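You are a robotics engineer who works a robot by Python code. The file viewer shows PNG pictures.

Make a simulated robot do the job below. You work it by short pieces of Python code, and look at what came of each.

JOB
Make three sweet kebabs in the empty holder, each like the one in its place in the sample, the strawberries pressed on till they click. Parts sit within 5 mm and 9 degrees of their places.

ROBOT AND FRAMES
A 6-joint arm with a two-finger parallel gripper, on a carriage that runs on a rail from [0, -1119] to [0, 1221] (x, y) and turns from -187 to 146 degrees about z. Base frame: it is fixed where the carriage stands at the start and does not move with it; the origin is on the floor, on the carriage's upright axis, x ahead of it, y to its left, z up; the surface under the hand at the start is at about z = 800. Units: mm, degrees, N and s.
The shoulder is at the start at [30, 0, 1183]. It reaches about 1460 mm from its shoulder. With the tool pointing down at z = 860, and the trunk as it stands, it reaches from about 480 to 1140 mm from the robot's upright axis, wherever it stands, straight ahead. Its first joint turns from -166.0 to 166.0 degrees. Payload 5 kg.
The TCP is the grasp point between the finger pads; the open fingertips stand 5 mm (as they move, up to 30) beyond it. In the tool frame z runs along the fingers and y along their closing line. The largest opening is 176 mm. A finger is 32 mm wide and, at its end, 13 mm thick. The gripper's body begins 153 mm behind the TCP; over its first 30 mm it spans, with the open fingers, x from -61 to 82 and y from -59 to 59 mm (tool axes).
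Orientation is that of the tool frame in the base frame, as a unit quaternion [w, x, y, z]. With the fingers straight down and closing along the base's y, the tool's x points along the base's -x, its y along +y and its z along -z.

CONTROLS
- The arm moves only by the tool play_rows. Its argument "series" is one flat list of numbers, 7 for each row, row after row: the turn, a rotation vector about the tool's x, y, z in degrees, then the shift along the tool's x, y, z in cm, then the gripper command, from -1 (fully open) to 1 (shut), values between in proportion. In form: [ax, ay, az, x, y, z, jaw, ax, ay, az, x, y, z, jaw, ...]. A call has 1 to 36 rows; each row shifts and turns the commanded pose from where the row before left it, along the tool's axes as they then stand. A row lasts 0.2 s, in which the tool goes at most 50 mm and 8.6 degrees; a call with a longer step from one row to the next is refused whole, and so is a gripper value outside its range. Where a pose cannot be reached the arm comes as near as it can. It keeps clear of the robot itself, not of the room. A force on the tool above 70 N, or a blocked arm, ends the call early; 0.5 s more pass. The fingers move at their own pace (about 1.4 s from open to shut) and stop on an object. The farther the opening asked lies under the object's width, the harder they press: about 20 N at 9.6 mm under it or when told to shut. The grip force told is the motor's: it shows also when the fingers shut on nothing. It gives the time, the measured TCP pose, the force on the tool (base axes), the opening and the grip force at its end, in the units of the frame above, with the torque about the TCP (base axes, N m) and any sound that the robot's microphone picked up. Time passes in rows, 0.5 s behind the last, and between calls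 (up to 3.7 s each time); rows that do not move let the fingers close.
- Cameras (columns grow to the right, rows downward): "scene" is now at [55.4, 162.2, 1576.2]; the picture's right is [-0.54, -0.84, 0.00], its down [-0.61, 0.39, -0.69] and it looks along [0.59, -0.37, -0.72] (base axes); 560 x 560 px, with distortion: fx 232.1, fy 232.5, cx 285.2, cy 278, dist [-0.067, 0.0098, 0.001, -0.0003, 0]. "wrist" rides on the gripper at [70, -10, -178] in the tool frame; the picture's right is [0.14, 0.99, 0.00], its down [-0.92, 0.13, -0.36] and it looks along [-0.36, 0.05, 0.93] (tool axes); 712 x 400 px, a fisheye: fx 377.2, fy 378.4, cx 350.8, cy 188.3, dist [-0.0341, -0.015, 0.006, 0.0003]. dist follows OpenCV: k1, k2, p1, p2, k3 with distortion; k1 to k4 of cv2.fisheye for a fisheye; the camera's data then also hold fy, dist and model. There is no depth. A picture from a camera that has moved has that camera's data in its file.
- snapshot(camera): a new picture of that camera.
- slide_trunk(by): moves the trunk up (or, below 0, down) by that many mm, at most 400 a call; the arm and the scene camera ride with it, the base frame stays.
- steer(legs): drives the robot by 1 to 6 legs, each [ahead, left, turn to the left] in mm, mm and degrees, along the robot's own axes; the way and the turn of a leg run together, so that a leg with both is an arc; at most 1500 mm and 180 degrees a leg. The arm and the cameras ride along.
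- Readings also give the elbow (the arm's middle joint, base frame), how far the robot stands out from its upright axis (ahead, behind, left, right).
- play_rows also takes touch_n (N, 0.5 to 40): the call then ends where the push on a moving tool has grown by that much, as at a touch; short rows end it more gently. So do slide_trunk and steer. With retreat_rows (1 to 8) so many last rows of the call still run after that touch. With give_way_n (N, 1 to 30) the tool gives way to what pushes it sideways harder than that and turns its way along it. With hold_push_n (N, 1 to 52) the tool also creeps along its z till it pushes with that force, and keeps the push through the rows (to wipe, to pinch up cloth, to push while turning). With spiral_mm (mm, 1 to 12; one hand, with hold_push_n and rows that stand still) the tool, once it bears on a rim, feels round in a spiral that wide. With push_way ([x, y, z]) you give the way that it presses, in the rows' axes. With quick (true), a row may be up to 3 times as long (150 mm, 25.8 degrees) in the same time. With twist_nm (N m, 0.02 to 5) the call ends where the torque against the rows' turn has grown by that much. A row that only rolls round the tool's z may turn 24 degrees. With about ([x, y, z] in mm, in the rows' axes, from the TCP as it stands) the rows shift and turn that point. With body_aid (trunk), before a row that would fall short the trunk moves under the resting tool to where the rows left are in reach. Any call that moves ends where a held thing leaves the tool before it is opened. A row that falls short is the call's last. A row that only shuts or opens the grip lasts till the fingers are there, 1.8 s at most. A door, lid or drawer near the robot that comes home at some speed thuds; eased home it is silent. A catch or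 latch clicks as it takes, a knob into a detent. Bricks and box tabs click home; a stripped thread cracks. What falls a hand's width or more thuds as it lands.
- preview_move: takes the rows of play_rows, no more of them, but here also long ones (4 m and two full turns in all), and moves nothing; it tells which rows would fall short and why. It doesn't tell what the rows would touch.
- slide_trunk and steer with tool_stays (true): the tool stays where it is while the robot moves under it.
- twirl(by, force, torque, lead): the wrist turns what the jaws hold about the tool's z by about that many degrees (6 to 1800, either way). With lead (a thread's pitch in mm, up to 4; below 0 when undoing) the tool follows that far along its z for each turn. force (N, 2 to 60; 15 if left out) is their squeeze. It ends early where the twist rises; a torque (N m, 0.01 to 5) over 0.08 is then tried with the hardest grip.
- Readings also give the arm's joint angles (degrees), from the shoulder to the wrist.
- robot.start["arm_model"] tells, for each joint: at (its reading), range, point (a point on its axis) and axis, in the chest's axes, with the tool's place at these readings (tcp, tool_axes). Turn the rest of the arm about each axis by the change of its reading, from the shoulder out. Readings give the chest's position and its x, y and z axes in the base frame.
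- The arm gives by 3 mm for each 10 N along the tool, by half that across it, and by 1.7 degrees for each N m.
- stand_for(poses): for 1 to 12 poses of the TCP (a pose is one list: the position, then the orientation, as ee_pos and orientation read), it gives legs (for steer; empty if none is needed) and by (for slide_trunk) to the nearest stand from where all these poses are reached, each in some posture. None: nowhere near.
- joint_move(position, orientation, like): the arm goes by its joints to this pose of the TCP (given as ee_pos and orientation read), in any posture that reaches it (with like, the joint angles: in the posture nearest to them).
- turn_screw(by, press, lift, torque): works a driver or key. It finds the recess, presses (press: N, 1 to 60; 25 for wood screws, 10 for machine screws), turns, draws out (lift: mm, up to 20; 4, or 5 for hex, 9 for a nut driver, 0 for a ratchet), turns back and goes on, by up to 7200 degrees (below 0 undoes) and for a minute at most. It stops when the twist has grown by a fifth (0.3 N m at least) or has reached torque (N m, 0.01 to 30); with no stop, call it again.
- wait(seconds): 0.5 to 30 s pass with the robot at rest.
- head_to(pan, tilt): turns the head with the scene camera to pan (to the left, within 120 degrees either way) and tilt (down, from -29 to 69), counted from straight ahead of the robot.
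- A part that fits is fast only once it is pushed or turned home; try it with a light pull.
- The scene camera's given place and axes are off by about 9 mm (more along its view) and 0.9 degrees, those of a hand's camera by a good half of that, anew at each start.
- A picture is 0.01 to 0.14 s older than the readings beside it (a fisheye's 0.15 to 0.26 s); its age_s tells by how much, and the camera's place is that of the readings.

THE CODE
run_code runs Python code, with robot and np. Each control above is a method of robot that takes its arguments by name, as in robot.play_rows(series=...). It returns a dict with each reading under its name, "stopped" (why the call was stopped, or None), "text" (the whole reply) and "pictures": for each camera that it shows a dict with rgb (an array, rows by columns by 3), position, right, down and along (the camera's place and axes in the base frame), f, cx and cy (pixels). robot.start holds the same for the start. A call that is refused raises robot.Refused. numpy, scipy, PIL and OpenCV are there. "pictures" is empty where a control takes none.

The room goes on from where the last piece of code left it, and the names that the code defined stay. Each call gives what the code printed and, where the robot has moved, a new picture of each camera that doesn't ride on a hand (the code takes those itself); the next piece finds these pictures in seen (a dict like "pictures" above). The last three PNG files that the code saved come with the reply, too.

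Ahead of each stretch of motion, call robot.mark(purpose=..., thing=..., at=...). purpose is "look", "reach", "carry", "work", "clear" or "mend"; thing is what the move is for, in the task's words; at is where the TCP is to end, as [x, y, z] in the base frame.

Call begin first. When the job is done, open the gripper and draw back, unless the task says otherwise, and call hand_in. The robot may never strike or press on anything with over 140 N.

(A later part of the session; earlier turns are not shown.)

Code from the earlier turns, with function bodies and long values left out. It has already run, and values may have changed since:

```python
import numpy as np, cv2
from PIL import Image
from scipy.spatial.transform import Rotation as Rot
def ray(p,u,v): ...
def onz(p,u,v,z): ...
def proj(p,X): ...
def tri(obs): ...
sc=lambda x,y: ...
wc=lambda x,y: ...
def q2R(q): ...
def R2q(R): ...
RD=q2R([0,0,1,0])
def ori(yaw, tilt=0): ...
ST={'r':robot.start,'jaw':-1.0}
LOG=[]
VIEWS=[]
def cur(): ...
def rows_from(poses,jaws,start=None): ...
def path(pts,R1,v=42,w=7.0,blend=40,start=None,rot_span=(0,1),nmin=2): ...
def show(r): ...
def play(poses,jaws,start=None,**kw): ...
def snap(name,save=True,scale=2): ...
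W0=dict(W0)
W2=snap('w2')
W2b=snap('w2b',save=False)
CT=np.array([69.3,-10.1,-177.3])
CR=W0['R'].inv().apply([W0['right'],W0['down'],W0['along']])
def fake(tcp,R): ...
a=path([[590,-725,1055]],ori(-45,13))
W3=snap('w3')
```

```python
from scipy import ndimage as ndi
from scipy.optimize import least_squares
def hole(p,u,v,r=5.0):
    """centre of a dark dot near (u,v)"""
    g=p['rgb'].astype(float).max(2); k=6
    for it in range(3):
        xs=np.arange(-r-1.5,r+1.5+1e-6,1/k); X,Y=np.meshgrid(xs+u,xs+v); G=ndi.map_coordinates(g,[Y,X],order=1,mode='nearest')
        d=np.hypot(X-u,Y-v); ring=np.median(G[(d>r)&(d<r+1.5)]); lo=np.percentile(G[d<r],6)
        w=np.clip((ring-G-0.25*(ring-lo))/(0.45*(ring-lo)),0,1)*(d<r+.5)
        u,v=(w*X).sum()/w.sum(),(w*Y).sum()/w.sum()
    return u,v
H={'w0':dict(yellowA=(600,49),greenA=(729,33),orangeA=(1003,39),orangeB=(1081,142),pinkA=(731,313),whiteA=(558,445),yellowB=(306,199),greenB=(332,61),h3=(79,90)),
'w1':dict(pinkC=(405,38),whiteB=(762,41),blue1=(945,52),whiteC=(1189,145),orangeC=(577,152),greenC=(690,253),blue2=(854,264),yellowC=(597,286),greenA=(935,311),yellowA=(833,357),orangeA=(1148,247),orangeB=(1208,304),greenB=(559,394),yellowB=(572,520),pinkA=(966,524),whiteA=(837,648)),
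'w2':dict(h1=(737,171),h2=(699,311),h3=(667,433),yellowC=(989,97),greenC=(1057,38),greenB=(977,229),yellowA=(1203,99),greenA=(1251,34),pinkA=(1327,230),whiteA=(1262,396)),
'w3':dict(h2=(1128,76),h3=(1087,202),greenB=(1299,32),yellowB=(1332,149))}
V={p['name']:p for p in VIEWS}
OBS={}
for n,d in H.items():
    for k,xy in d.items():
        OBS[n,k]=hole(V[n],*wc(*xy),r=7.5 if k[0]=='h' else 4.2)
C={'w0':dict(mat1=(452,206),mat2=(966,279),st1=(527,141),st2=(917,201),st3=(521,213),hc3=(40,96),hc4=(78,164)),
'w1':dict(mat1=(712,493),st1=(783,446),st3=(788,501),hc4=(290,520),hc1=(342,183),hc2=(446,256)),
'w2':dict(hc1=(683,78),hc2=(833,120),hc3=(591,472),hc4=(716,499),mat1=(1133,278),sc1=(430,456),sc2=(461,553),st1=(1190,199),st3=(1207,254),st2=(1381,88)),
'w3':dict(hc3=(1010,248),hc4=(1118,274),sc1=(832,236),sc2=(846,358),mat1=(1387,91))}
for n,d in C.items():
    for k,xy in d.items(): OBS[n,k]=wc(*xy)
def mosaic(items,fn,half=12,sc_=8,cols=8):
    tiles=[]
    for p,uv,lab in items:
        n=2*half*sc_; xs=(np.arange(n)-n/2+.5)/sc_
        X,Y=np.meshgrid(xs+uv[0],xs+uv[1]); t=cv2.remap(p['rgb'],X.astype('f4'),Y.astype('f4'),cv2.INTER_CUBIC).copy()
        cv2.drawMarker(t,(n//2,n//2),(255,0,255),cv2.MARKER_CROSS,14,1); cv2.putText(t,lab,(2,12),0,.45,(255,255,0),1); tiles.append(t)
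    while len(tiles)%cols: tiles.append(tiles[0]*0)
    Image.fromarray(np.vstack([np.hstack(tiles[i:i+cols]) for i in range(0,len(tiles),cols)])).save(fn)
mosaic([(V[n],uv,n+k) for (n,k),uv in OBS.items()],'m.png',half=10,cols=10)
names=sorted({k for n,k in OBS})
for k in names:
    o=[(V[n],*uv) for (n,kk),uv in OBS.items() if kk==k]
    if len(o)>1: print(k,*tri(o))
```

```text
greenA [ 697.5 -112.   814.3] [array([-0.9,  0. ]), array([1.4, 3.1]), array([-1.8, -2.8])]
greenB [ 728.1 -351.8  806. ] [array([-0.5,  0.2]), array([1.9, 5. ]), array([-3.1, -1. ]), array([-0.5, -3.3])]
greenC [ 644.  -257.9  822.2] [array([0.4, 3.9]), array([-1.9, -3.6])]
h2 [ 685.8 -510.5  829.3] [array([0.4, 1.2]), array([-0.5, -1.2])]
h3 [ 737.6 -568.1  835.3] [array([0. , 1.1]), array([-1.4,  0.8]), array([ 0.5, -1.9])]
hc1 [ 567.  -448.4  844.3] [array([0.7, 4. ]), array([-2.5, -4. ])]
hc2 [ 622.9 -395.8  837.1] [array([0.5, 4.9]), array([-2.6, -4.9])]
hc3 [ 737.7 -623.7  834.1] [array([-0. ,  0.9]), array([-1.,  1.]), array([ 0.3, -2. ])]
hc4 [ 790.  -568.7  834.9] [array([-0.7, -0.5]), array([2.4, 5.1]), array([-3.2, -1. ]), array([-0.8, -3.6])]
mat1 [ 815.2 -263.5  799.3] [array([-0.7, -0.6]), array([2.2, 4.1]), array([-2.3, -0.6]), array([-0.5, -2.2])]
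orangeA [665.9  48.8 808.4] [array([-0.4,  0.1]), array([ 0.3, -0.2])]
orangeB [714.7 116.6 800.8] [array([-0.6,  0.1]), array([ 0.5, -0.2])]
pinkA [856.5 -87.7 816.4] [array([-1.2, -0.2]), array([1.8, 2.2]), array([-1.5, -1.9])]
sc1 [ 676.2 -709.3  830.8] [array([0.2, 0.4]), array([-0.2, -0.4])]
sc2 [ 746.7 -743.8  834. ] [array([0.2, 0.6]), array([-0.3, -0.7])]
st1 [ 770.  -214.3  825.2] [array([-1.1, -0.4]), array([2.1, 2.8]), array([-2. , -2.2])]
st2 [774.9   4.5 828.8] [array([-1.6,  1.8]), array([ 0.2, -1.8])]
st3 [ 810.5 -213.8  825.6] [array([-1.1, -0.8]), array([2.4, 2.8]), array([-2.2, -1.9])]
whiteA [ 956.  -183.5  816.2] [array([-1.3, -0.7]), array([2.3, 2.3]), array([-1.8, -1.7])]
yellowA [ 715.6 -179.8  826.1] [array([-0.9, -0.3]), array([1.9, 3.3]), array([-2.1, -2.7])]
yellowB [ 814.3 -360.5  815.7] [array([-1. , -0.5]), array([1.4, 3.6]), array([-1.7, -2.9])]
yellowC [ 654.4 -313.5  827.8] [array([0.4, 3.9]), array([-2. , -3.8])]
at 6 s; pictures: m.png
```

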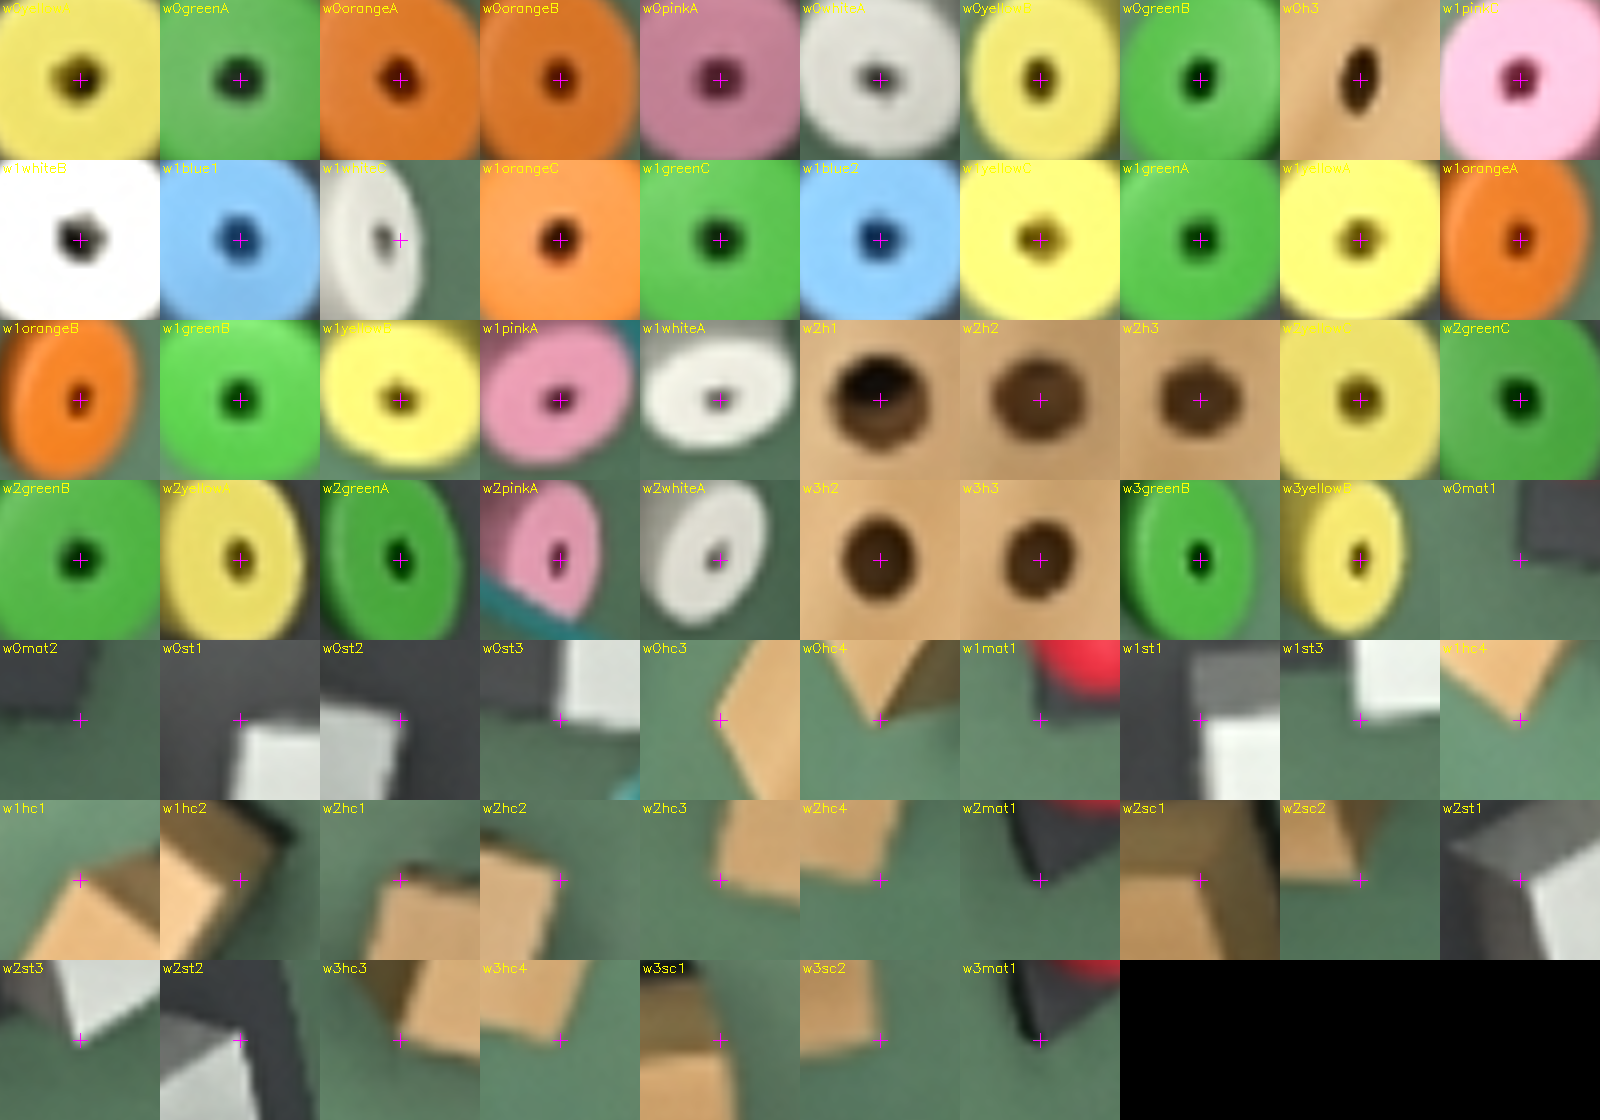

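```python
W3b=snap('w3b',save=False); V={p['name']:p for p in VIEWS}
for a_,b_ in (('w2','w2b'),('w3','w3b')):
    print(a_,[np.round(np.subtract(hole(V[b_],*OBS[a_,k],r=7.5 if k[0]=='h' else 4.2),OBS[a_,k]),2).tolist() for k in H[a_]], V[a_]['position'],V[b_]['position'])
# fix coarse corner picks
for key,d in {('w0','mat1'):(-.3,-2.6),('w0','mat2'):(.4,-1),('w0','st1'):(0,.2),('w0','st3'):(-.3,.3),('w1','hc2'):(-2,.8),('w1','hc1'):(-.3,-1.2),('w1','mat1'):(-.6,.7),('w1','st1'):(-.1,-.3),('w1','st3'):(-.7,0),('w2','st1'):(1,-.3),('w2','st2'):(-.2,-1.4),('w3','sc1'):(.3,1.3),('w2','hc1'):(-1.2,-.3),('w2','hc2'):(-.2,-1.4),('w2','hc3'):(-1.2,-.2),('w2','hc4'):(-.5,.2),('w0','hc3'):(-1,0),('w2','sc1'):(-.7,-.5),('w3','hc4'):(-.6,.4)}.items():
    OBS[key]=tuple(np.add(wc(*C[key[0]][key[1]]),d))
OBS['w1','whiteC']=hole(V['w1'],*wc(1189,145),r=2.3)
# commanded chain
def T(p,R): M=np.eye(4); M[:3,:3]=R.as_matrix(); M[:3,3]=p; return M
def pR(M): return M[:3,3].copy(),Rot.from_matrix(M[:3,:3])
tg=[T([620,-250,1065],ori(-15)),T([630,-470,1045],ori(-40,6)),T([590,-725,1055],ori(-45,13))]
ms=[T(V[n]['tcp'],V[n]['R']) for n in ('w0','w1','w2','w3')]
c=[T([804.4,-108.8,1059.7],RD)]
for i in range(3): c.append(c[-1]@np.linalg.inv(ms[i])@tg[i])
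for i,n in enumerate(('w0','w1','w2','w3')):
    p=V[n]; Rc=Rot.from_matrix(np.array([p['right'],p['down'],p['along']]).T@np.linalg.inv(CR.T))
    print(n,'cmd',c[i][:3,3],'meas',ms[i][:3,3],'fromcam',p['position']-Rc.apply(CT),'rot cmd-meas',np.round((pR(c[i])[1]*p['R'].inv()).as_rotvec(degrees=True),2).tolist(),'cam-meas',np.round((Rc*p['R'].inv()).as_rotvec(degrees=True),2).tolist())
for l in LOG: print(l['joint angles'],l['chest position'],l['robot x, y, heading'],l['trunk travel left (down, up)'],l['chest axes'])
```

```text
w2 [[0.0, 0.01], [-0.01, -0.0], [-0.01, 0.01], [0.01, 0.0], [0.01, 0.0], [0.02, 0.01], [0.0, -0.0], [-0.01, -0.02], [0.63, 0.13], [1.93, 1.18]] [ 558.1 -421.2 1214.8] [ 558.1 -421.2 1214.8]
w3 [[-0.0, -0.0], [-0.0, 0.0], [-0.01, -0.0], [0.0, -0.0]] [ 509.5 -658.2 1213. ] [ 509.5 -658.2 1213. ]
w0 cmd [ 804.4 -108.8 1059.7] meas [ 805.3 -109.8 1060.3] fromcam [ 805.6 -109.9 1060.3] rot cmd-meas [0.0, 0.0, 0.0] cam-meas [-0.0, 0.0, 0.0]
w1 cmd [ 619.1 -249.  1064.4] meas [ 620.6 -248.7 1065.4] fromcam [ 621.1 -250.4 1064.3] rot cmd-meas [-0.41, 0.4, 0.17] cam-meas [0.1, -0.04, -0.01]
w2 cmd [ 629.  -470.4 1045.5] meas [ 627.4 -470.  1045.6] fromcam [ 630.6 -469.4 1045.2] rot cmd-meas [-0.42, 0.02, 0.25] cam-meas [0.05, -0.01, 0.18]
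w3 cmd [ 592.8 -725.5 1056.8] meas [ 592.2 -726.3 1057.5] fromcam [ 593.3 -726.7 1056.1] rot cmd-meas [-0.29, 0.0, -0.13] cam-meas [0.02, -0.1, 0.03]
[23.2, 25.7, 0.0, 117.6, 1.0, 36.5, -8.9] [0.4, 0.4, 1182.2] [-3.1, -1.0, -0.3] [-150.0, 200.0] [[1.0, 0.0001, -0.0002], [-0.0001, 1.0, 0.0], [0.0002, 0.0, 1.0]]
[37.9, 32.7, 0.0, 106.8, -0.8, 34.8, 2.7] [0.1, 0.3, 1182.2] [-3.1, -1.0, -0.3] [-150.0, 200.0] [[1.0, 0.0001, 0.0001], [-0.0001, 1.0, 0.0], [-0.0001, 0.0, 1.0]]
[52.9, 40.3, 0.0, 89.7, 3.1, 37.1, -10.6] [0.2, 0.5, 1182.2] [-3.1, -1.0, -0.3] [-150.0, 200.0] [[1.0, 0.0001, 0.0], [-0.0001, 1.0, -0.0001], [0.0, 0.0001, 1.0]]
at 6 s; pictures: none, as the robot has not moved
```

```python
CRm=Rot.from_matrix(CR.T)   # camera axes in the tool frame (as told)
def told(p):
    Rc=Rot.from_matrix(np.array([p['right'],p['down'],p['along']]).T)*CRm.inv()
    pos=(p['position']-Rc.apply(CT)+p['tcp'])/2
    return pos,Rot.concatenate([Rc,p['R']]).mean()
def cam(tcp,R,m):
    Rc=(R*CRm*Rot.from_rotvec(m[3:6],degrees=True)).as_matrix()
    q={k:W0[k] for k in ('f','fy','cx','cy','dist','model')}
    q['position']=np.array(tcp)+R.apply(CT+m[:3]); q['right'],q['down'],q['along']=Rc.T; return q
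def bundle(OBS,extra=None,sp=0.8,sr=0.1,verbose=True):
    vs=sorted({n for n,k in OBS}); cnt={}
    for n,k in OBS: cnt[k]=cnt.get(k,0)+1
    ks=sorted(k for k in cnt if cnt[k]>1); pri={n:told(V[n]) for n in vs}
    X0=[tri([(V[n],*uv) for (n,kk),uv in OBS.items() if kk==k])[0] for k in ks]
    by={n:[(ks.index(k),uv,(0.7 if k[:2] in('ma','st','hc','sc') else 0.25)) for (nn,k),uv in OBS.items() if nn==n and k in ks] for n in vs}
    def unpack(x):
        m=x[:6]; d=x[6:6+6*len(vs)].reshape(-1,6); X=x[6+6*len(vs):].reshape(-1,3)
        P={n:(pri[n][0]+d[i,:3],Rot.from_rotvec(d[i,3:],degrees=True)*pri[n][1]) for i,n in enumerate(vs)}
        return m,d,X,P
    def f(x):
        m,d,X,P=unpack(x); r=[m[:3]/3.5,m[3:]/0.4,(d[:,:3]/sp).ravel(),(d[:,3:]/sr).ravel()]
        for n in vs:
            if by[n]:
                i,uv,s=zip(*by[n]); r.append(((proj(cam(*P[n],m),X[list(i)])-np.array(uv))/np.array(s)[:,None]).ravel())
        if extra: r.append(np.array(extra(m,dict(zip(ks,X)),P)))
        return np.concatenate(r)
    s=least_squares(f,np.r_[np.zeros(6+6*len(vs)),np.ravel(X0)],loss='soft_l1',f_scale=2)
    m,d,X,P=unpack(s.x); cov=np.linalg.inv(s.jac.T@s.jac)
    if verbose:
        print('cost',s.cost,'n',len(s.fun)-len(s.x)); print('mount',np.round(m,2).tolist(),'sd',np.round(np.sqrt(np.diag(cov)[:6]),2).tolist())
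        for i,n in enumerate(vs):
            ii,uv,_=zip(*by[n]); e=proj(cam(*P[n],m),X[list(ii)])-np.array(uv)
            print(n,np.round(d[i],2).tolist(),'rms %.2f'%np.sqrt((e**2).mean()),[(ks[j],np.round(x,1).tolist()) for j,x in zip(ii,e) if np.abs(x).max()>.8])
    return m,dict(zip(ks,X)),P
M,PT,PO=bundle(OBS)
for k,x in PT.items(): print(k,x)
```

```text
cost 24.698727978461083 n 52
mount [-8.25, 1.12, -0.08, -0.14, 0.27, -0.71] sd [3.55, 2.46, 3.41, 0.2, 0.18, 0.2]
w0 [-0.9, -0.14, -0.3, -0.01, 0.05, -0.26] rms 0.23 []
w1 [2.42, 0.59, 0.23, -0.02, -0.15, 0.31] rms 0.24 [('mat1', [0.2, -0.9])]
w2 [-0.1, -0.14, -0.06, 0.0, 0.06, 0.1] rms 0.22 []
w3 [-0.46, -0.28, 0.12, 0.05, 0.0, -0.06] rms 0.20 []
greenA [ 704.9 -109.8  809.3]
greenB [ 737.7 -351.6  801.7]
greenC [ 654.7 -256.9  809.9]
h2 [ 691.2 -514.2  830.7]
h3 [ 747.7 -571.5  831. ]
hc1 [ 577.2 -456.   830.9]
hc2 [ 633.8 -399.8  830.8]
hc3 [ 747.5 -628.4  831.5]
hc4 [ 804.1 -571.4  830.2]
mat1 [ 822.7 -262.   797.5]
orangeA [672.4  49.2 810.3]
orangeB [720.2 117.9 802. ]
pinkA [865.2 -83.4 812.6]
sc1 [ 684.5 -714.1  832.2]
sc2 [ 756.3 -748.   833.8]
st1 [ 779.3 -212.1  822.1]
st2 [780.2  10.6 819.2]
st3 [ 820.8 -211.7  821.5]
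whiteA [ 966.7 -178.9  813.2]
yellowA [ 724.2 -178.3  821.4]
yellowB [ 825.2 -357.9  813.6]
yellowC [ 666.6 -314.1  814.9]
at 6 s; pictures: none, as the robot has not moved
```

```python
def zoom(p,u0,v0,w,h,s,fn=None,marks=(),gain=1.0,grid=10,rgb=None):
    xs=u0+np.arange(w*s)/s; ys=v0+np.arange(h*s)/s; X,Y=np.meshgrid(xs,ys)
    im=p['rgb'] if rgb is None else rgb
    t=cv2.remap(im.astype('f4'),X.astype('f4'),Y.astype('f4'),cv2.INTER_CUBIC); t=np.clip(t*gain,0,255).astype('u1').copy()
    if grid:
        for g in range(int(np.ceil(u0/grid))*grid,int(u0+w),grid):
            x=int((g-u0)*s); cv2.line(t,(x,0),(x,8),(255,255,0),1); cv2.putText(t,str(g),(x-12,20),0,.38,(255,255,0),1)
        for g in range(int(np.ceil(v0/grid))*grid,int(v0+h),grid):
            y=int((g-v0)*s); cv2.line(t,(0,y),(8,y),(255,255,0),1); cv2.putText(t,str(g),(10,y+4),0,.38,(255,255,0),1)
    for mk in marks:
        mk=np.atleast_2d(mk); q=np.round((mk-[u0,v0])*s).astype(int)
        if len(q)==1: cv2.drawMarker(t,tuple(map(int,q[0])),(255,0,255),cv2.MARKER_CROSS,12,1)
        else: cv2.polylines(t,[q.reshape(-1,1,2)],False,(255,0,255),1)
    if fn: Image.fromarray(t).save(fn)
    return t
avg=np.mean([V[n]['rgb'] for n in ('w3','w3b')],0); avg0=V['w0']['rgb']
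zoom(W0,70,110,140,160,7,'a.png',gain=1.6); zoom(W0,485,160,140,170,7,'b.png',gain=1.6)
```

```text
at 6 s; pictures: a.png, b.png
```

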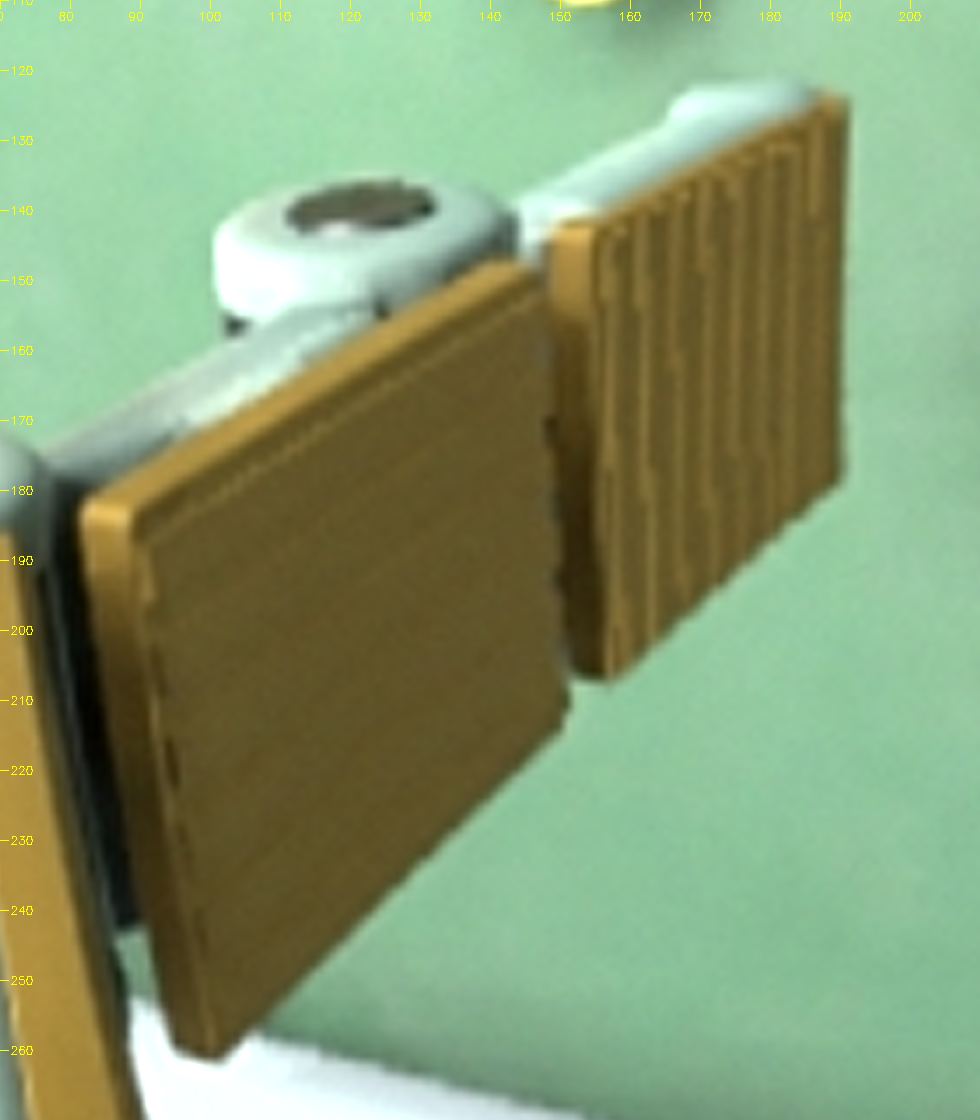

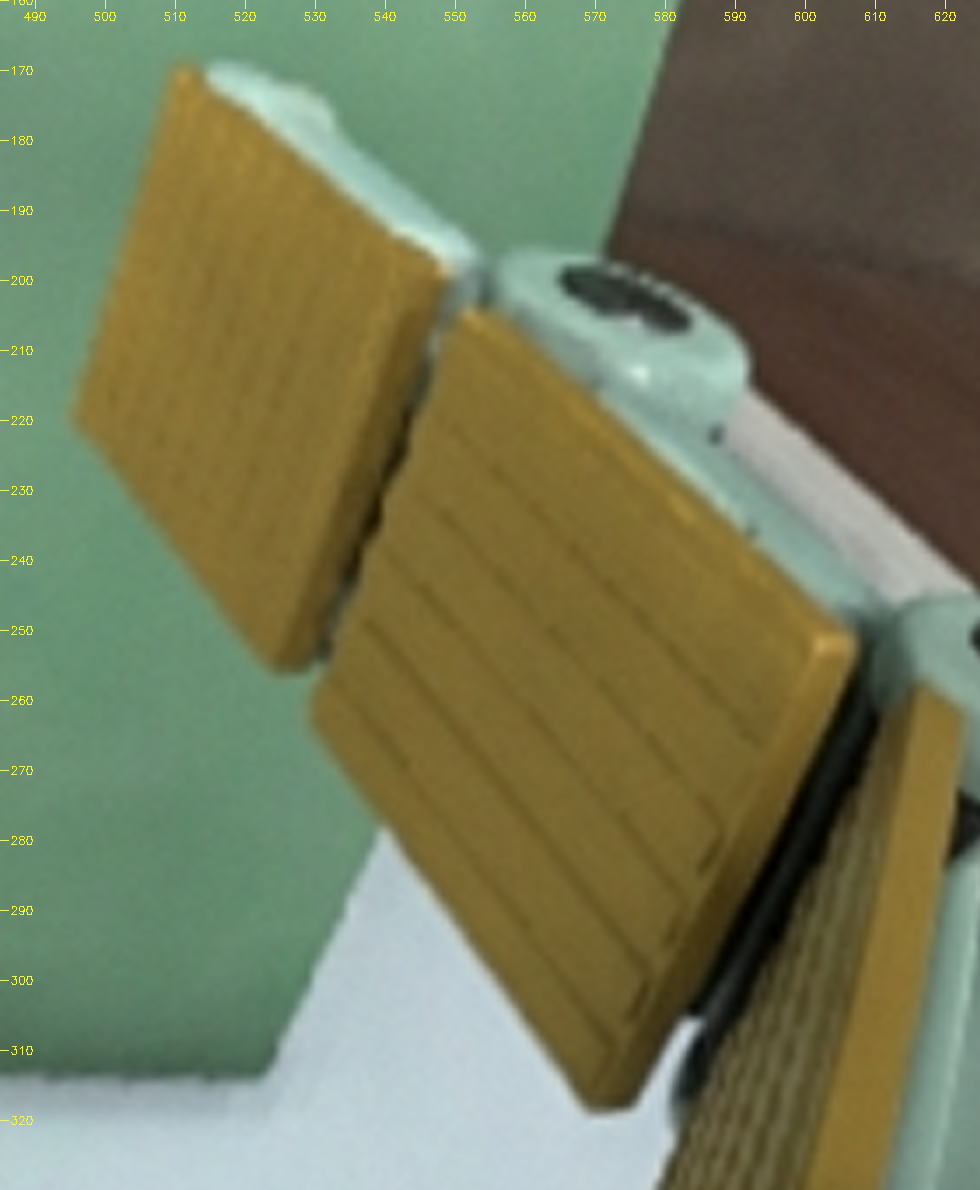

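```python
I3=Rot.identity()
PADS=[(-1,1,0,(191.2,124.0)),(-1,-1,0,(190.3,179.0)),(-1,1,1,(155.5,142.5)),(-1,-1,1,(158,207.5)),(-1,1,2,(89.5,184)),(-1,-1,2,(102.3,261.5)),
(1,1,0,(509.6,169.0)),(1,-1,0,(495,219.8)),(1,1,1,(544,199.5)),(1,-1,1,(524.5,256)),(1,1,2,(601.5,252)),(1,-1,2,(569,318.5))]
def padpts(m):
    c=cam([0,0,0],I3,m); out=[]
    for sy,sx,i,uv in PADS:
        o,d=ray(c,*uv); out.append(o+d*(sy*88.1-o[1])/d[1])
    return np.array(out)
print(np.c_[padpts(np.zeros(6)),padpts(M)])
def padres(m):
    P=padpts(m); L,Rr=P[:6],P[6:]
    r=list((L[:,0]-Rr[:,0])/.6)+list((L[:,2]-Rr[:,2])/.9)
    for Q in (L,Rr):
        r+=list((Q[0::2,0]+Q[1::2,0])/.8)+list((Q[0::2,2]-Q[1::2,2])/1.0)
    r.append((P[[0,1,6,7],2].mean()-5)/1.0)
    return r
M,PT,PO=bundle(OBS,extra=lambda m,X,P:padres(m)); print(padpts(M))
for k,x in PT.items(): print(k,x)
```

```text
[[ 23.6 -88.1   4.1  12.8 -88.1   8.1]
 [ -6.9 -88.1   3.3 -18.8 -88.1   8.2]
 [ 24.3 -88.1 -36.5  13.7 -88.1 -33.4]
 [ -6.  -88.1 -36.9 -17.8 -88.1 -33.2]
 [ 24.  -88.1 -85.8  13.5 -88.1 -83.9]
 [ -5.3 -88.1 -85.8 -16.9 -88.1 -83.5]
 [ 20.1  88.1  13.8  13.6  88.1  10.1]
 [-12.2  88.1  14.  -17.8  88.1   9.4]
 [ 20.   88.1 -30.8  13.6  88.1 -33.7]
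 [-10.7  88.1 -30.8 -16.2  88.1 -34.4]
 [ 20.8  88.1 -81.9  14.5  88.1 -83.8]
 [-10.2  88.1 -81.4 -15.6  88.1 -83.8]]
cost 34.96978711489787 n 77
mount [-7.14, 0.81, -4.16, 0.11, 0.38, -0.46] sd [0.45, 0.46, 0.99, 0.17, 0.12, 0.07]
w0 [-0.43, -0.4, -0.06, 0.01, 0.01, -0.21] rms 0.22 []
w1 [3.22, 0.78, 0.56, -0.02, -0.23, 0.34] rms 0.24 [('mat1', [0.2, -0.8])]
w2 [-0.18, -0.24, -0.15, -0.05, 0.1, 0.15] rms 0.21 []
w3 [-0.98, -0.07, -0.33, 0.02, 0.05, -0.02] rms 0.20 []
[[ 15.1 -88.1   4.5]
 [-16.4 -88.1   4.5]
 [ 15.8 -88.1 -37.2]
 [-15.5 -88.1 -37. ]
 [ 15.4 -88.1 -87.8]
 [-14.7 -88.1 -87.4]
 [ 15.3  88.1   5.9]
 [-16.2  88.1   5.6]
 [ 15.   88.1 -37.7]
 [-14.9  88.1 -38.1]
 [ 15.6  88.1 -87.7]
 [-14.6  88.1 -87.4]]
greenA [ 702.6 -109.2  816.2]
greenB [ 734.6 -349.7  807.6]
greenC [ 652.4 -255.4  816.1]
h2 [ 688.1 -511.7  835.7]
h3 [ 744.1 -568.8  835.7]
hc1 [ 574.9 -453.5  836.2]
hc2 [ 631.3 -397.6  836.2]
hc3 [ 743.8 -625.5  836. ]
hc4 [ 800.3 -568.8  834.8]
mat1 [ 819.3 -260.8  803.8]
orangeA [670.7  49.1 817.8]
orangeB [718.5 117.2 809.8]
pinkA [862.  -83.4 819.4]
sc1 [ 681.1 -710.9  835.9]
sc2 [ 752.6 -744.9  837.2]
st1 [ 776.5 -211.2  828.3]
st2 [777.8  10.2 826.6]
st3 [ 817.7 -210.9  827.6]
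whiteA [ 962.7 -178.6  819.2]
yellowA [ 721.7 -177.3  827.9]
yellowB [ 821.7 -356.2  819.3]
yellowC [ 664.1 -312.3  820.8]
at 6 s; pictures: none, as the robot has not moved
```

```python
CV={n:dict(cam(*PO[n],M),rgb=V[n]['rgb']) for n in PO}
zoom(W0,255,65,215,95,7,'a.png'); zoom(V['w1'],400,210,140,110,9,'b.png'); zoom(V['w2'],600,45,112,110,9,'c.png')
```

```text
at 6 s; pictures: a.png, b.png, c.png
```

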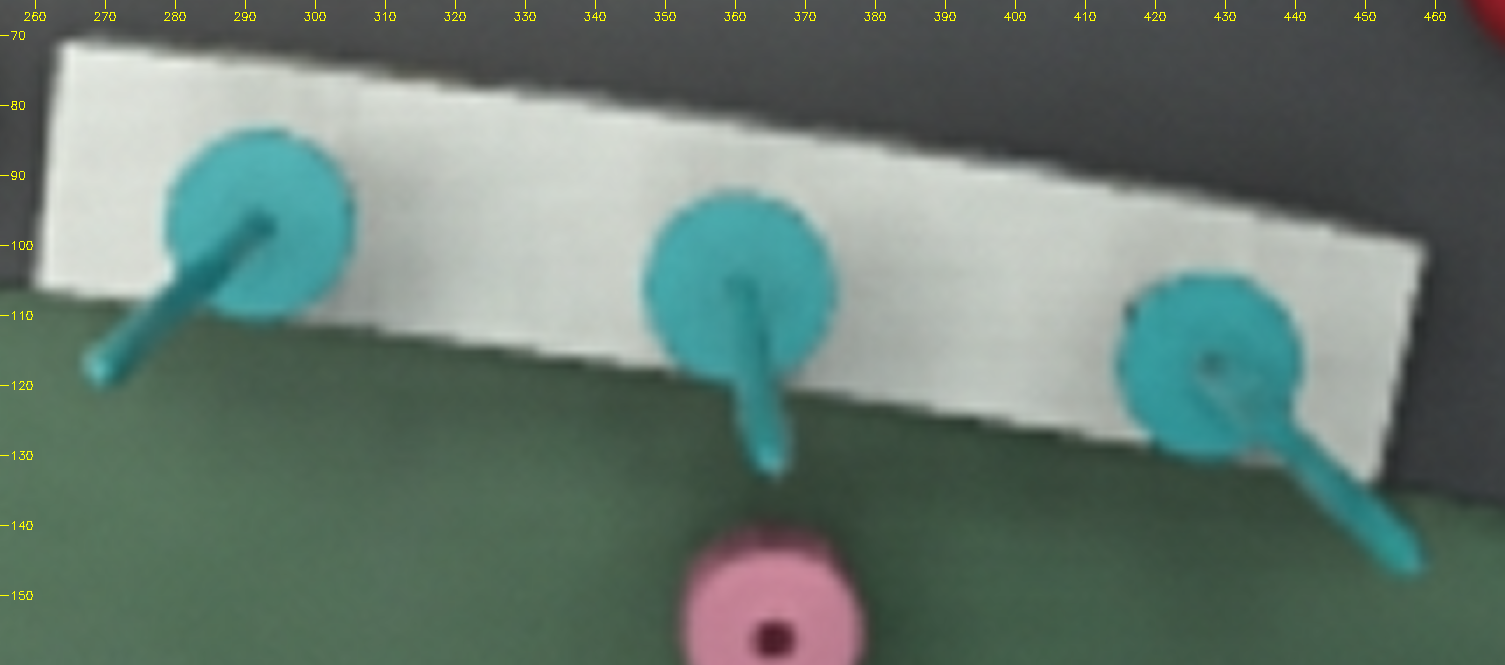

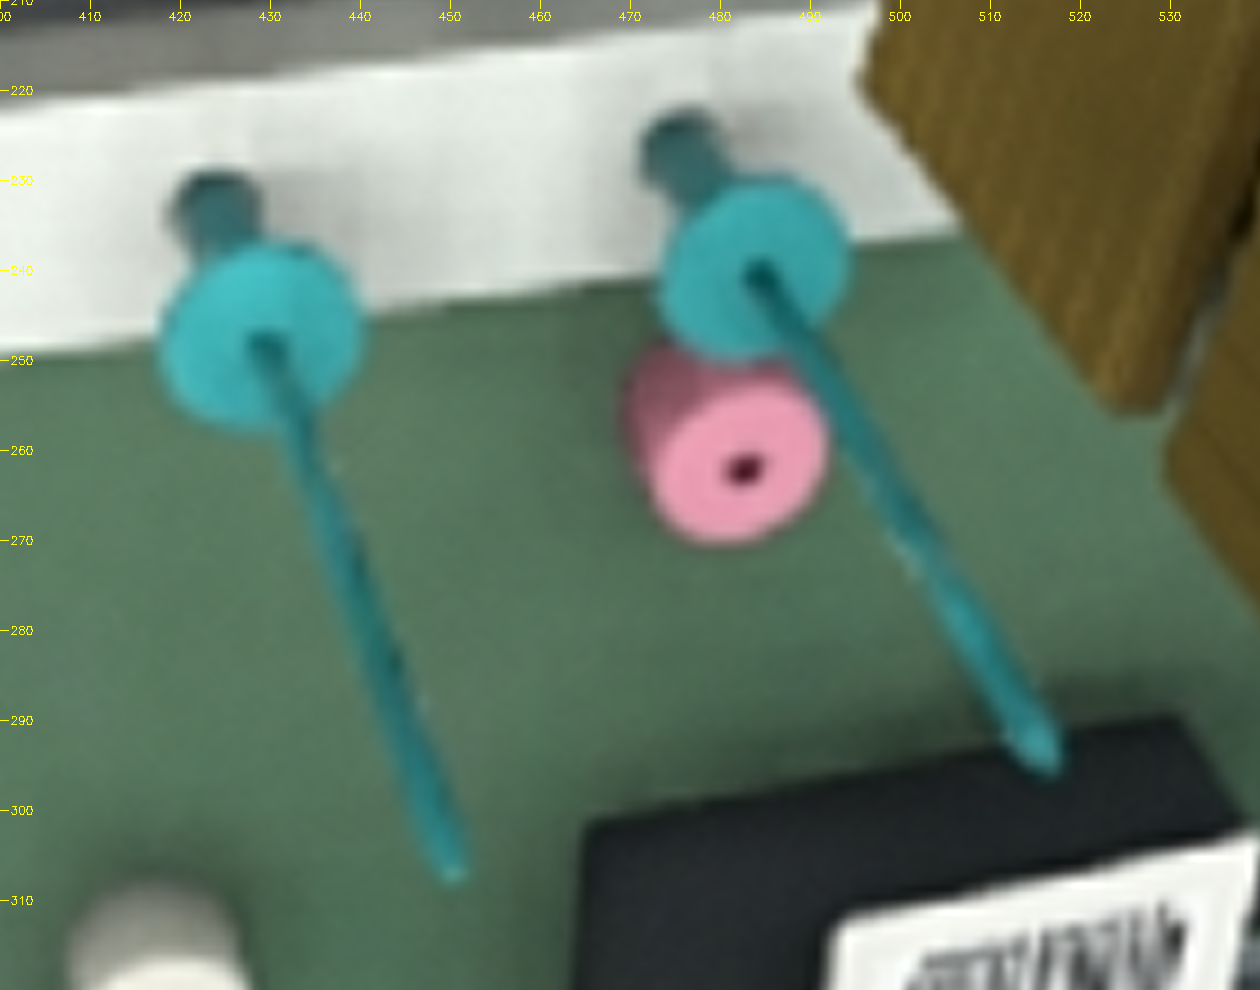

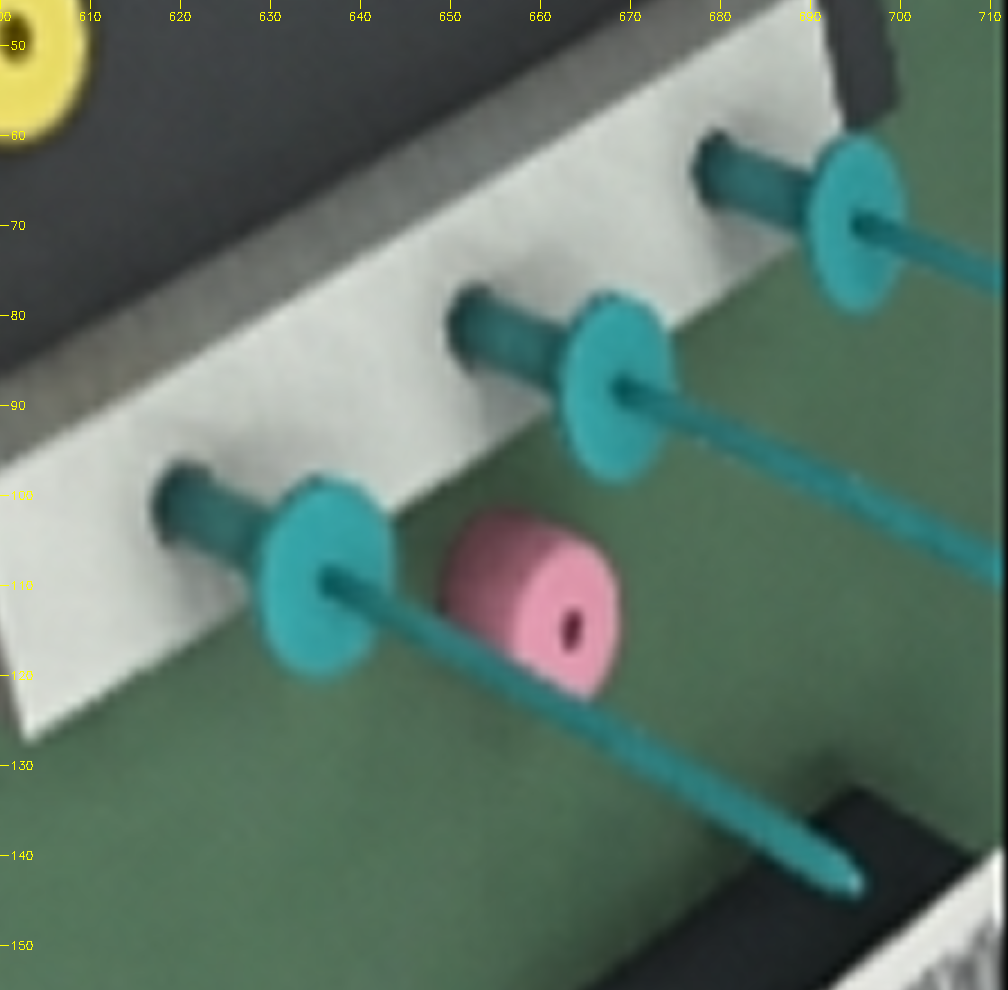

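```python
SK={'dA':{'w0':(292.3,97.0),'w1':(429.2,247.9),'w2':(636.6,109.3)},'dB':{'w0':(360.7,105.9),'w1':(484.0,240.0),'w2':(668.9,88.1)},'dC':{'w0':(427.8,117.3),'w2':(695.6,69.8)},
'tA':{'w0':(269.0,118.2),'w1':(450.3,307.3),'w2':(695.2,143.4)},'tB':{'w0':(365.4,131.8),'w1':(516.8,295.2)},
'eA':{'w1':(424.0,233.3),'w2':(620.2,101.0)},'eB':{'w1':(475.8,226.5),'w2':(652.6,81.0)}}
for k,d in SK.items(): print(k,*tri([(CV[n],*uv) for n,uv in d.items()]))
print('tC',onz(CV['w0'],456.8,145.5,968))
for k,d in SK.items():
    for n,uv in d.items(): OBS[n,k]=uv
# sample
c=CV['w3']
for nm,e,t in (('s1',(772,309),(793,517)),('s2',(638,329),(603,537)),('s3',(513,348),(440,549))):
    E=onz(c,*wc(*e),836); zs=np.arange(840,1030,.5); q=proj(c,np.c_[np.tile(E[:2],(len(zs),1)),zs]); d=np.linalg.norm(q-wc(*t),axis=1)
    print(nm,E,'top about',zs[d.argmin()],d.min())
print('h1',onz(CV['w2'],*OBS['w2','h1'],835.7))
def circ(c_,r,n=48):
    t=np.linspace(0,2*np.pi,n); return np.array(c_)+r*np.c_[np.cos(t),np.sin(t),0*t]
zoom(CV['w2'],300,30,130,230,5,'a.png',marks=[proj(CV['w2'],circ(x,6)) for x in (onz(CV['w2'],*OBS['w2','h1'],835.7),PT['h2'],PT['h3'])])
zoom(CV['w2'],620,170,10,10,5)
zoom(CV['w2'],480,70,170,140,8,'b.png')
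```

```text
dA [ 798.1 -170.4  863.5] [array([-0.3,  0.2]), array([ 0.2, -0.2]), array([0., 0.])]
dB [ 797.9 -100.4  863.4] [array([-0.1,  0.1]), array([0., 0.]), array([-0. , -0.1])]
dC [798.3 -30.  863.4] [array([ 0.1, -0.1]), array([-0. ,  0.1])]
tA [ 799.1 -170.7  975.2] [array([-0.2, -0.1]), array([ 0.3, -0.2]), array([-0. ,  0.3])]
tB [800.2 -99.8 973.9] [array([-0.3,  0.1]), array([ 0.2, -0.1])]
eA [ 798.4 -170.2  826.2] [array([-0. , -0.1]), array([0.1, 0.1])]
eB [798.3 -99.5 826.3] [array([-0. , -0.1]), array([0. , 0.1])]
tC [800.6 -27.6 968. ]
s1 [ 699.2 -763.5  836. ] top about 1005.5 1.358386137713676
s2 [ 664.7 -835.6  836. ] top about 1004.5 2.8880466885805567
s3 [ 629.6 -907.7  836. ] top about 1003.0 5.160144464528712
h1 [ 631.4 -454.2  835.7]
at 6 s; pictures: a.png, b.png
```

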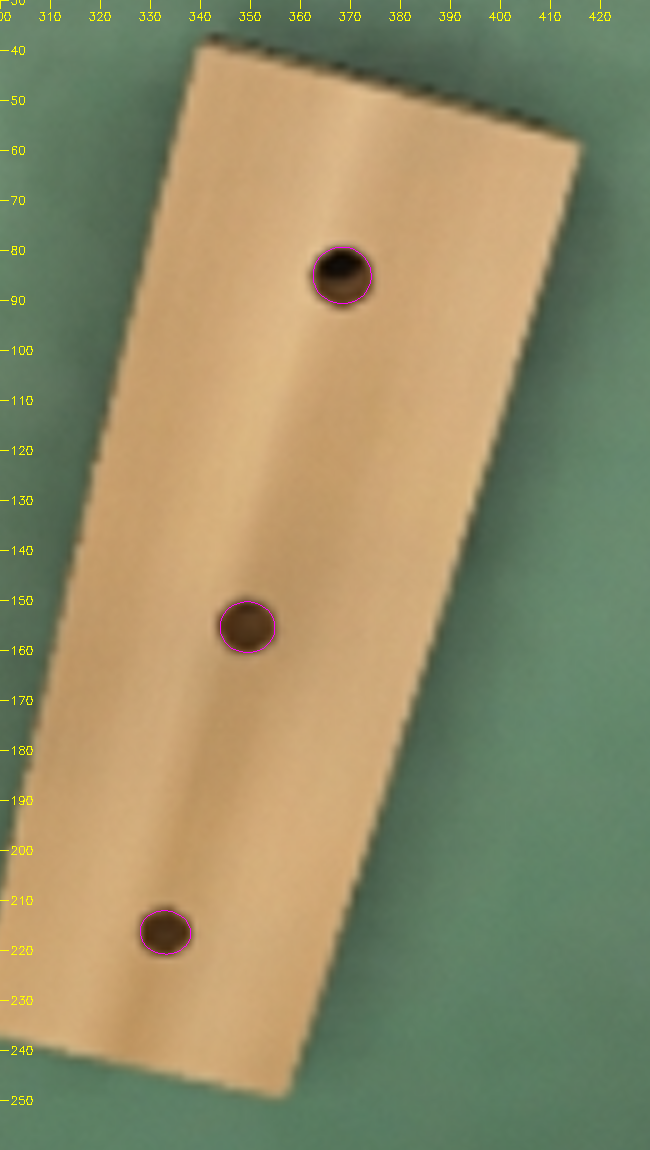

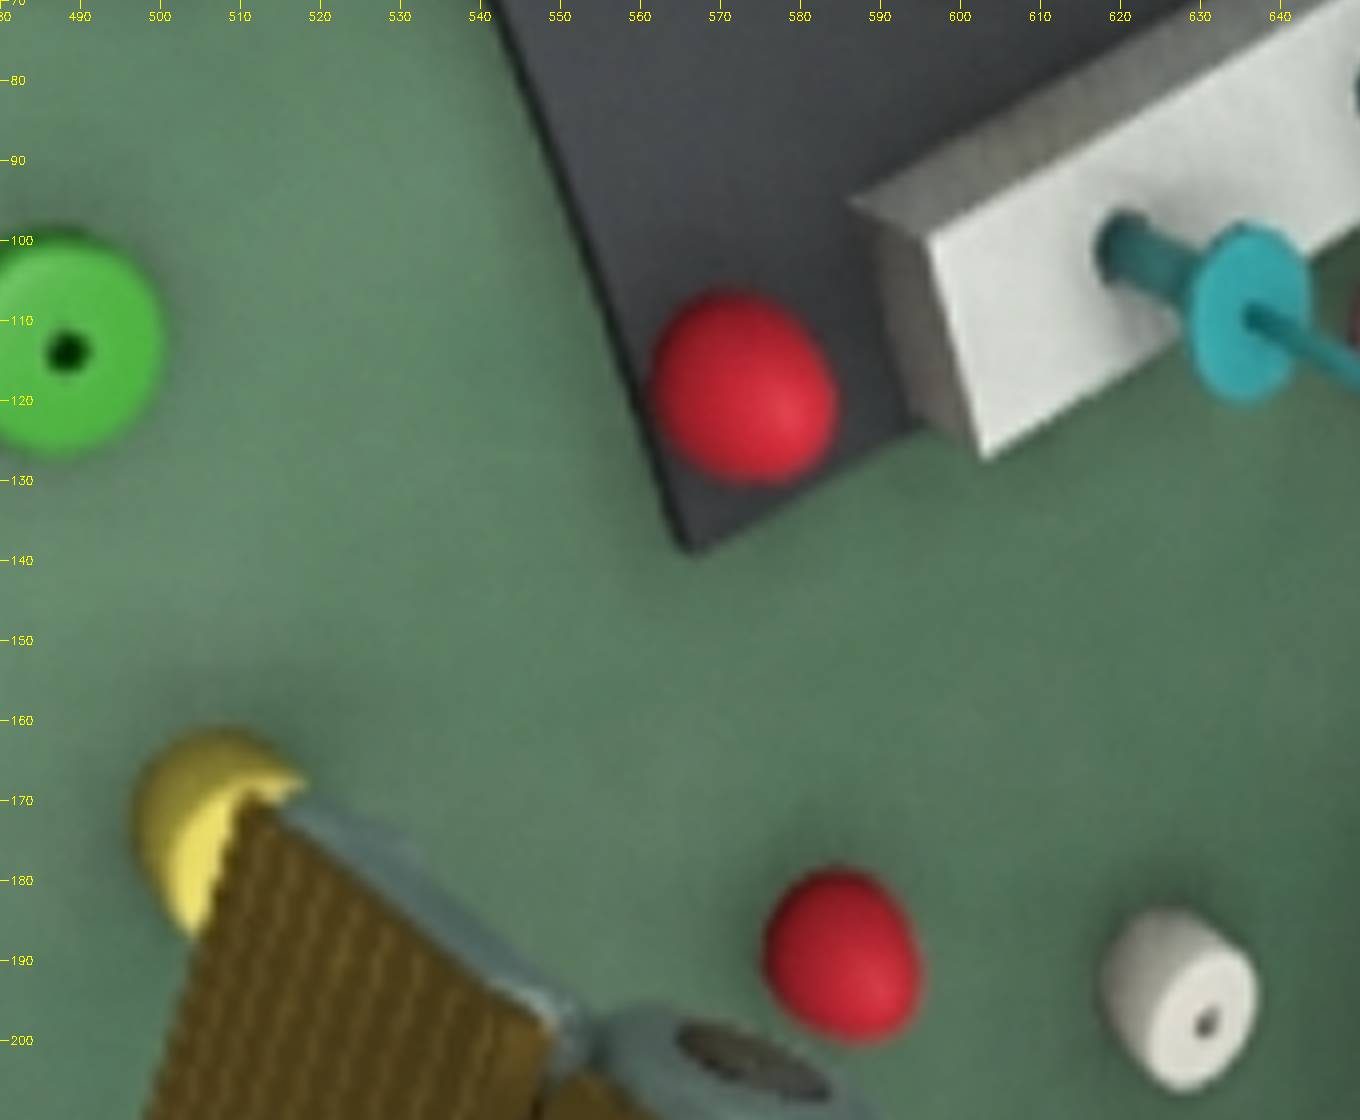

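```python
ST['cmd']=pR(c_[3]) if False else None
ch=T([804.4,-108.8,1059.7],RD)
for i in range(3): ch=ch@np.linalg.inv(ms[i])@tg[i]
ST['cmd']=pR(ch)
def meas(): return np.array(ST['r']['ee_pos'],float), q2R(ST['r']['orientation'])
def cur(): return ST['cmd']
def J(w): return float(np.clip(1-w/88.1,-1,1))
def play(poses,jaws,**kw):
    if not hasattr(jaws,'__len__'): jaws=[jaws]*len(poses)
    r=robot.play_rows(series=rows_from(poses,jaws),**kw)
    ST['r']=r; ST['jaw']=jaws[-1]; ST['cmd']=(np.array(poses[-1][0],float),poses[-1][1]); LOG.append({k:v for k,v in r.items() if k!='pictures'}); LOG[-1]['cmd']=ST['cmd']
    if r['stopped'] or kw.get('hold_push_n') or kw.get('give_way_n'): ST['cmd']=meas()
    show(r); print('   cmd',poses[-1][0]); return r
def snap(name,save=True,scale=2):
    p=dict(robot.snapshot(camera='wrist')['pictures']['wrist'])
    p['tcp'],p['R']=meas(); p['cmd']=ST['cmd']; p['name']=name; p['w']=ST['r']['width']; VIEWS.append(p); V[name]=p
    if save: Image.fromarray(p['rgb']).resize((712*scale,400*scale),Image.LANCZOS).save(name+'.png')
    CV[name]=dict(cam(*told(p),M),rgb=p['rgb'])
    return p
def ramp(j0,j1,n,a=0,b=1): return list(j0+(j1-j0)*np.clip(((np.arange(n)+1)/n-a)/(b-a),0,1))
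YAW=-45; R45=ori(YAW)
robot.mark(purpose='reach',thing='first skewer',at=[798.5,-170.5,930])
a=path([[640,-600,1062],[798.5,-170.5,1062],[798.5,-170.5,930]],R45,blend=[60,38],rot_span=(0,.6))
print(len(a),[x[0].round().tolist() for x in a[-9:]])
play(a,ramp(-1,J(36),len(a),0.05,.6)); p=snap('k1')
```

```text
19 [[740.0, -329.0, 1062.0], [754.0, -290.0, 1062.0], [769.0, -251.0, 1062.0], [783.0, -212.0, 1062.0], [796.0, -176.0, 1049.0], [798.0, -170.0, 1008.0], [798.0, -170.0, 969.0], [798.0, -170.0, 943.0], [798.0, -170.0, 930.0]]
t=10.6 pos [ 801.4 -170.   933.4] yaw -45.03 lean(0.06,-0.15) F [0.8, -0.8, -0.4] T [-0.04, 0.04, 0.03] w 35.5 ff 0.0 stopped: None
   | joints allow a turn about the tool's z of: [140.0, -200.0]
   cmd [ 798.5 -170.5  930. ]
at 11 s; pictures: scene, k1.png
```

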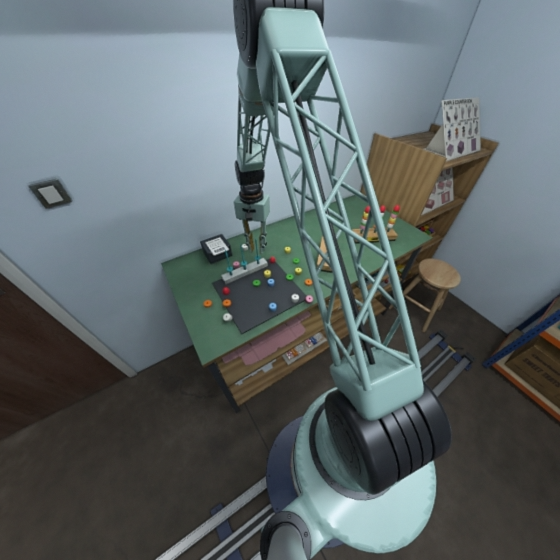

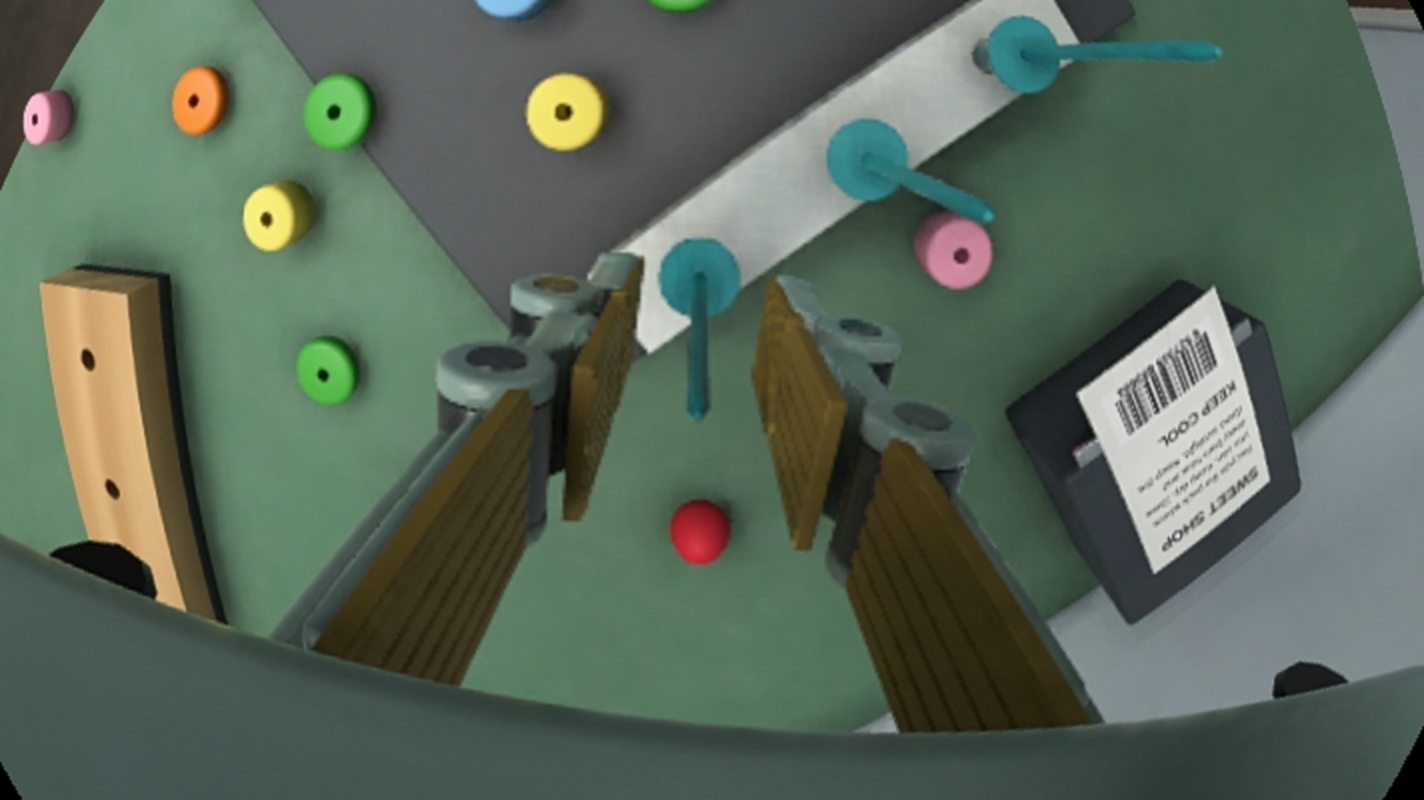

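```python
for k,(xy,r) in dict(yellowA=((563,111),5.5),greenC=((334,112),4.5),orangeC=((193,101),4),yellowC=((266,219),4.2),greenB=((323,375),4),pinkA=((961,256),5),pinkC=((35,119),2.6),h1=((88,359),7),h2=((112,489),6.5)).items():
    OBS['k1',k]=hole(V['k1'],*wc(*xy),r=r)
def teal(p):
    f=p['rgb'].astype(float); return (f[...,2]-f[...,0])/(f.sum(2)+30)
def outline(p,score,c0,rad,thr=None,n=72,span=4.0,skip=None):
    """sub-pixel edge points of a round thing lying level, around 3D guess c0"""
    pts=[]
    for t in np.linspace(0,2*np.pi,n,endpoint=False):
        rr=np.linspace(rad-span,rad+span,65); q=proj(p,np.array(c0)+np.outer(rr,[np.cos(t),np.sin(t),0]))
        if q.min()<1 or q[:,0].max()>710 or q[:,1].max()>398: continue
        s=ndi.map_coordinates(score,[q[:,1],q[:,0]],order=1); hi,lo=s[:8].mean(),s[-8:].mean()
        if hi-lo<thr: continue
        mid=(hi+lo)/2; i=np.argmax(s<mid)
        if i==0: continue
        f=(s[i-1]-mid)/(s[i-1]-s[i]); pts.append(q[i-1]+f*(q[i]-q[i-1]))
    return np.array(pts)
def fitcirc(p,pts,z,c0,rad):
    X=np.array([onz(p,*q,z)[:2] for q in pts])
    s=least_squares(lambda x:np.linalg.norm(X-x[:2],axis=1)-x[2],[c0[0],c0[1],rad],loss='cauchy',f_scale=.2)
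    return s.x,np.median(np.abs(s.fun))
p=CV['k1']
for k,xy in (('dA',(699,277)),('dB',(868,159)),('dC',(1024,54))):
    c0=onz(p,*wc(*xy),863.4); pts=outline(p,teal(p),c0,13,thr=.06); x,e=fitcirc(p,pts,863.4,c0,13); print(k,x,e,len(pts)); OBS['k1',k]=tuple(proj(p,[x[0],x[1],863.4])[0])
zoom(p,280,110,160,170,7,'a.png'); zoom(p,420,0,200,120,7,'b.png')
```

```text
dA [ 799.  -169.6   13.7] 0.12887170317538832 71
dB [799.  -99.3  13.9] 0.0952217111077891 68
dC [799.2 -28.7  14.2] 0.11584749071797162 69
at 11 s; pictures: a.png, b.png
```

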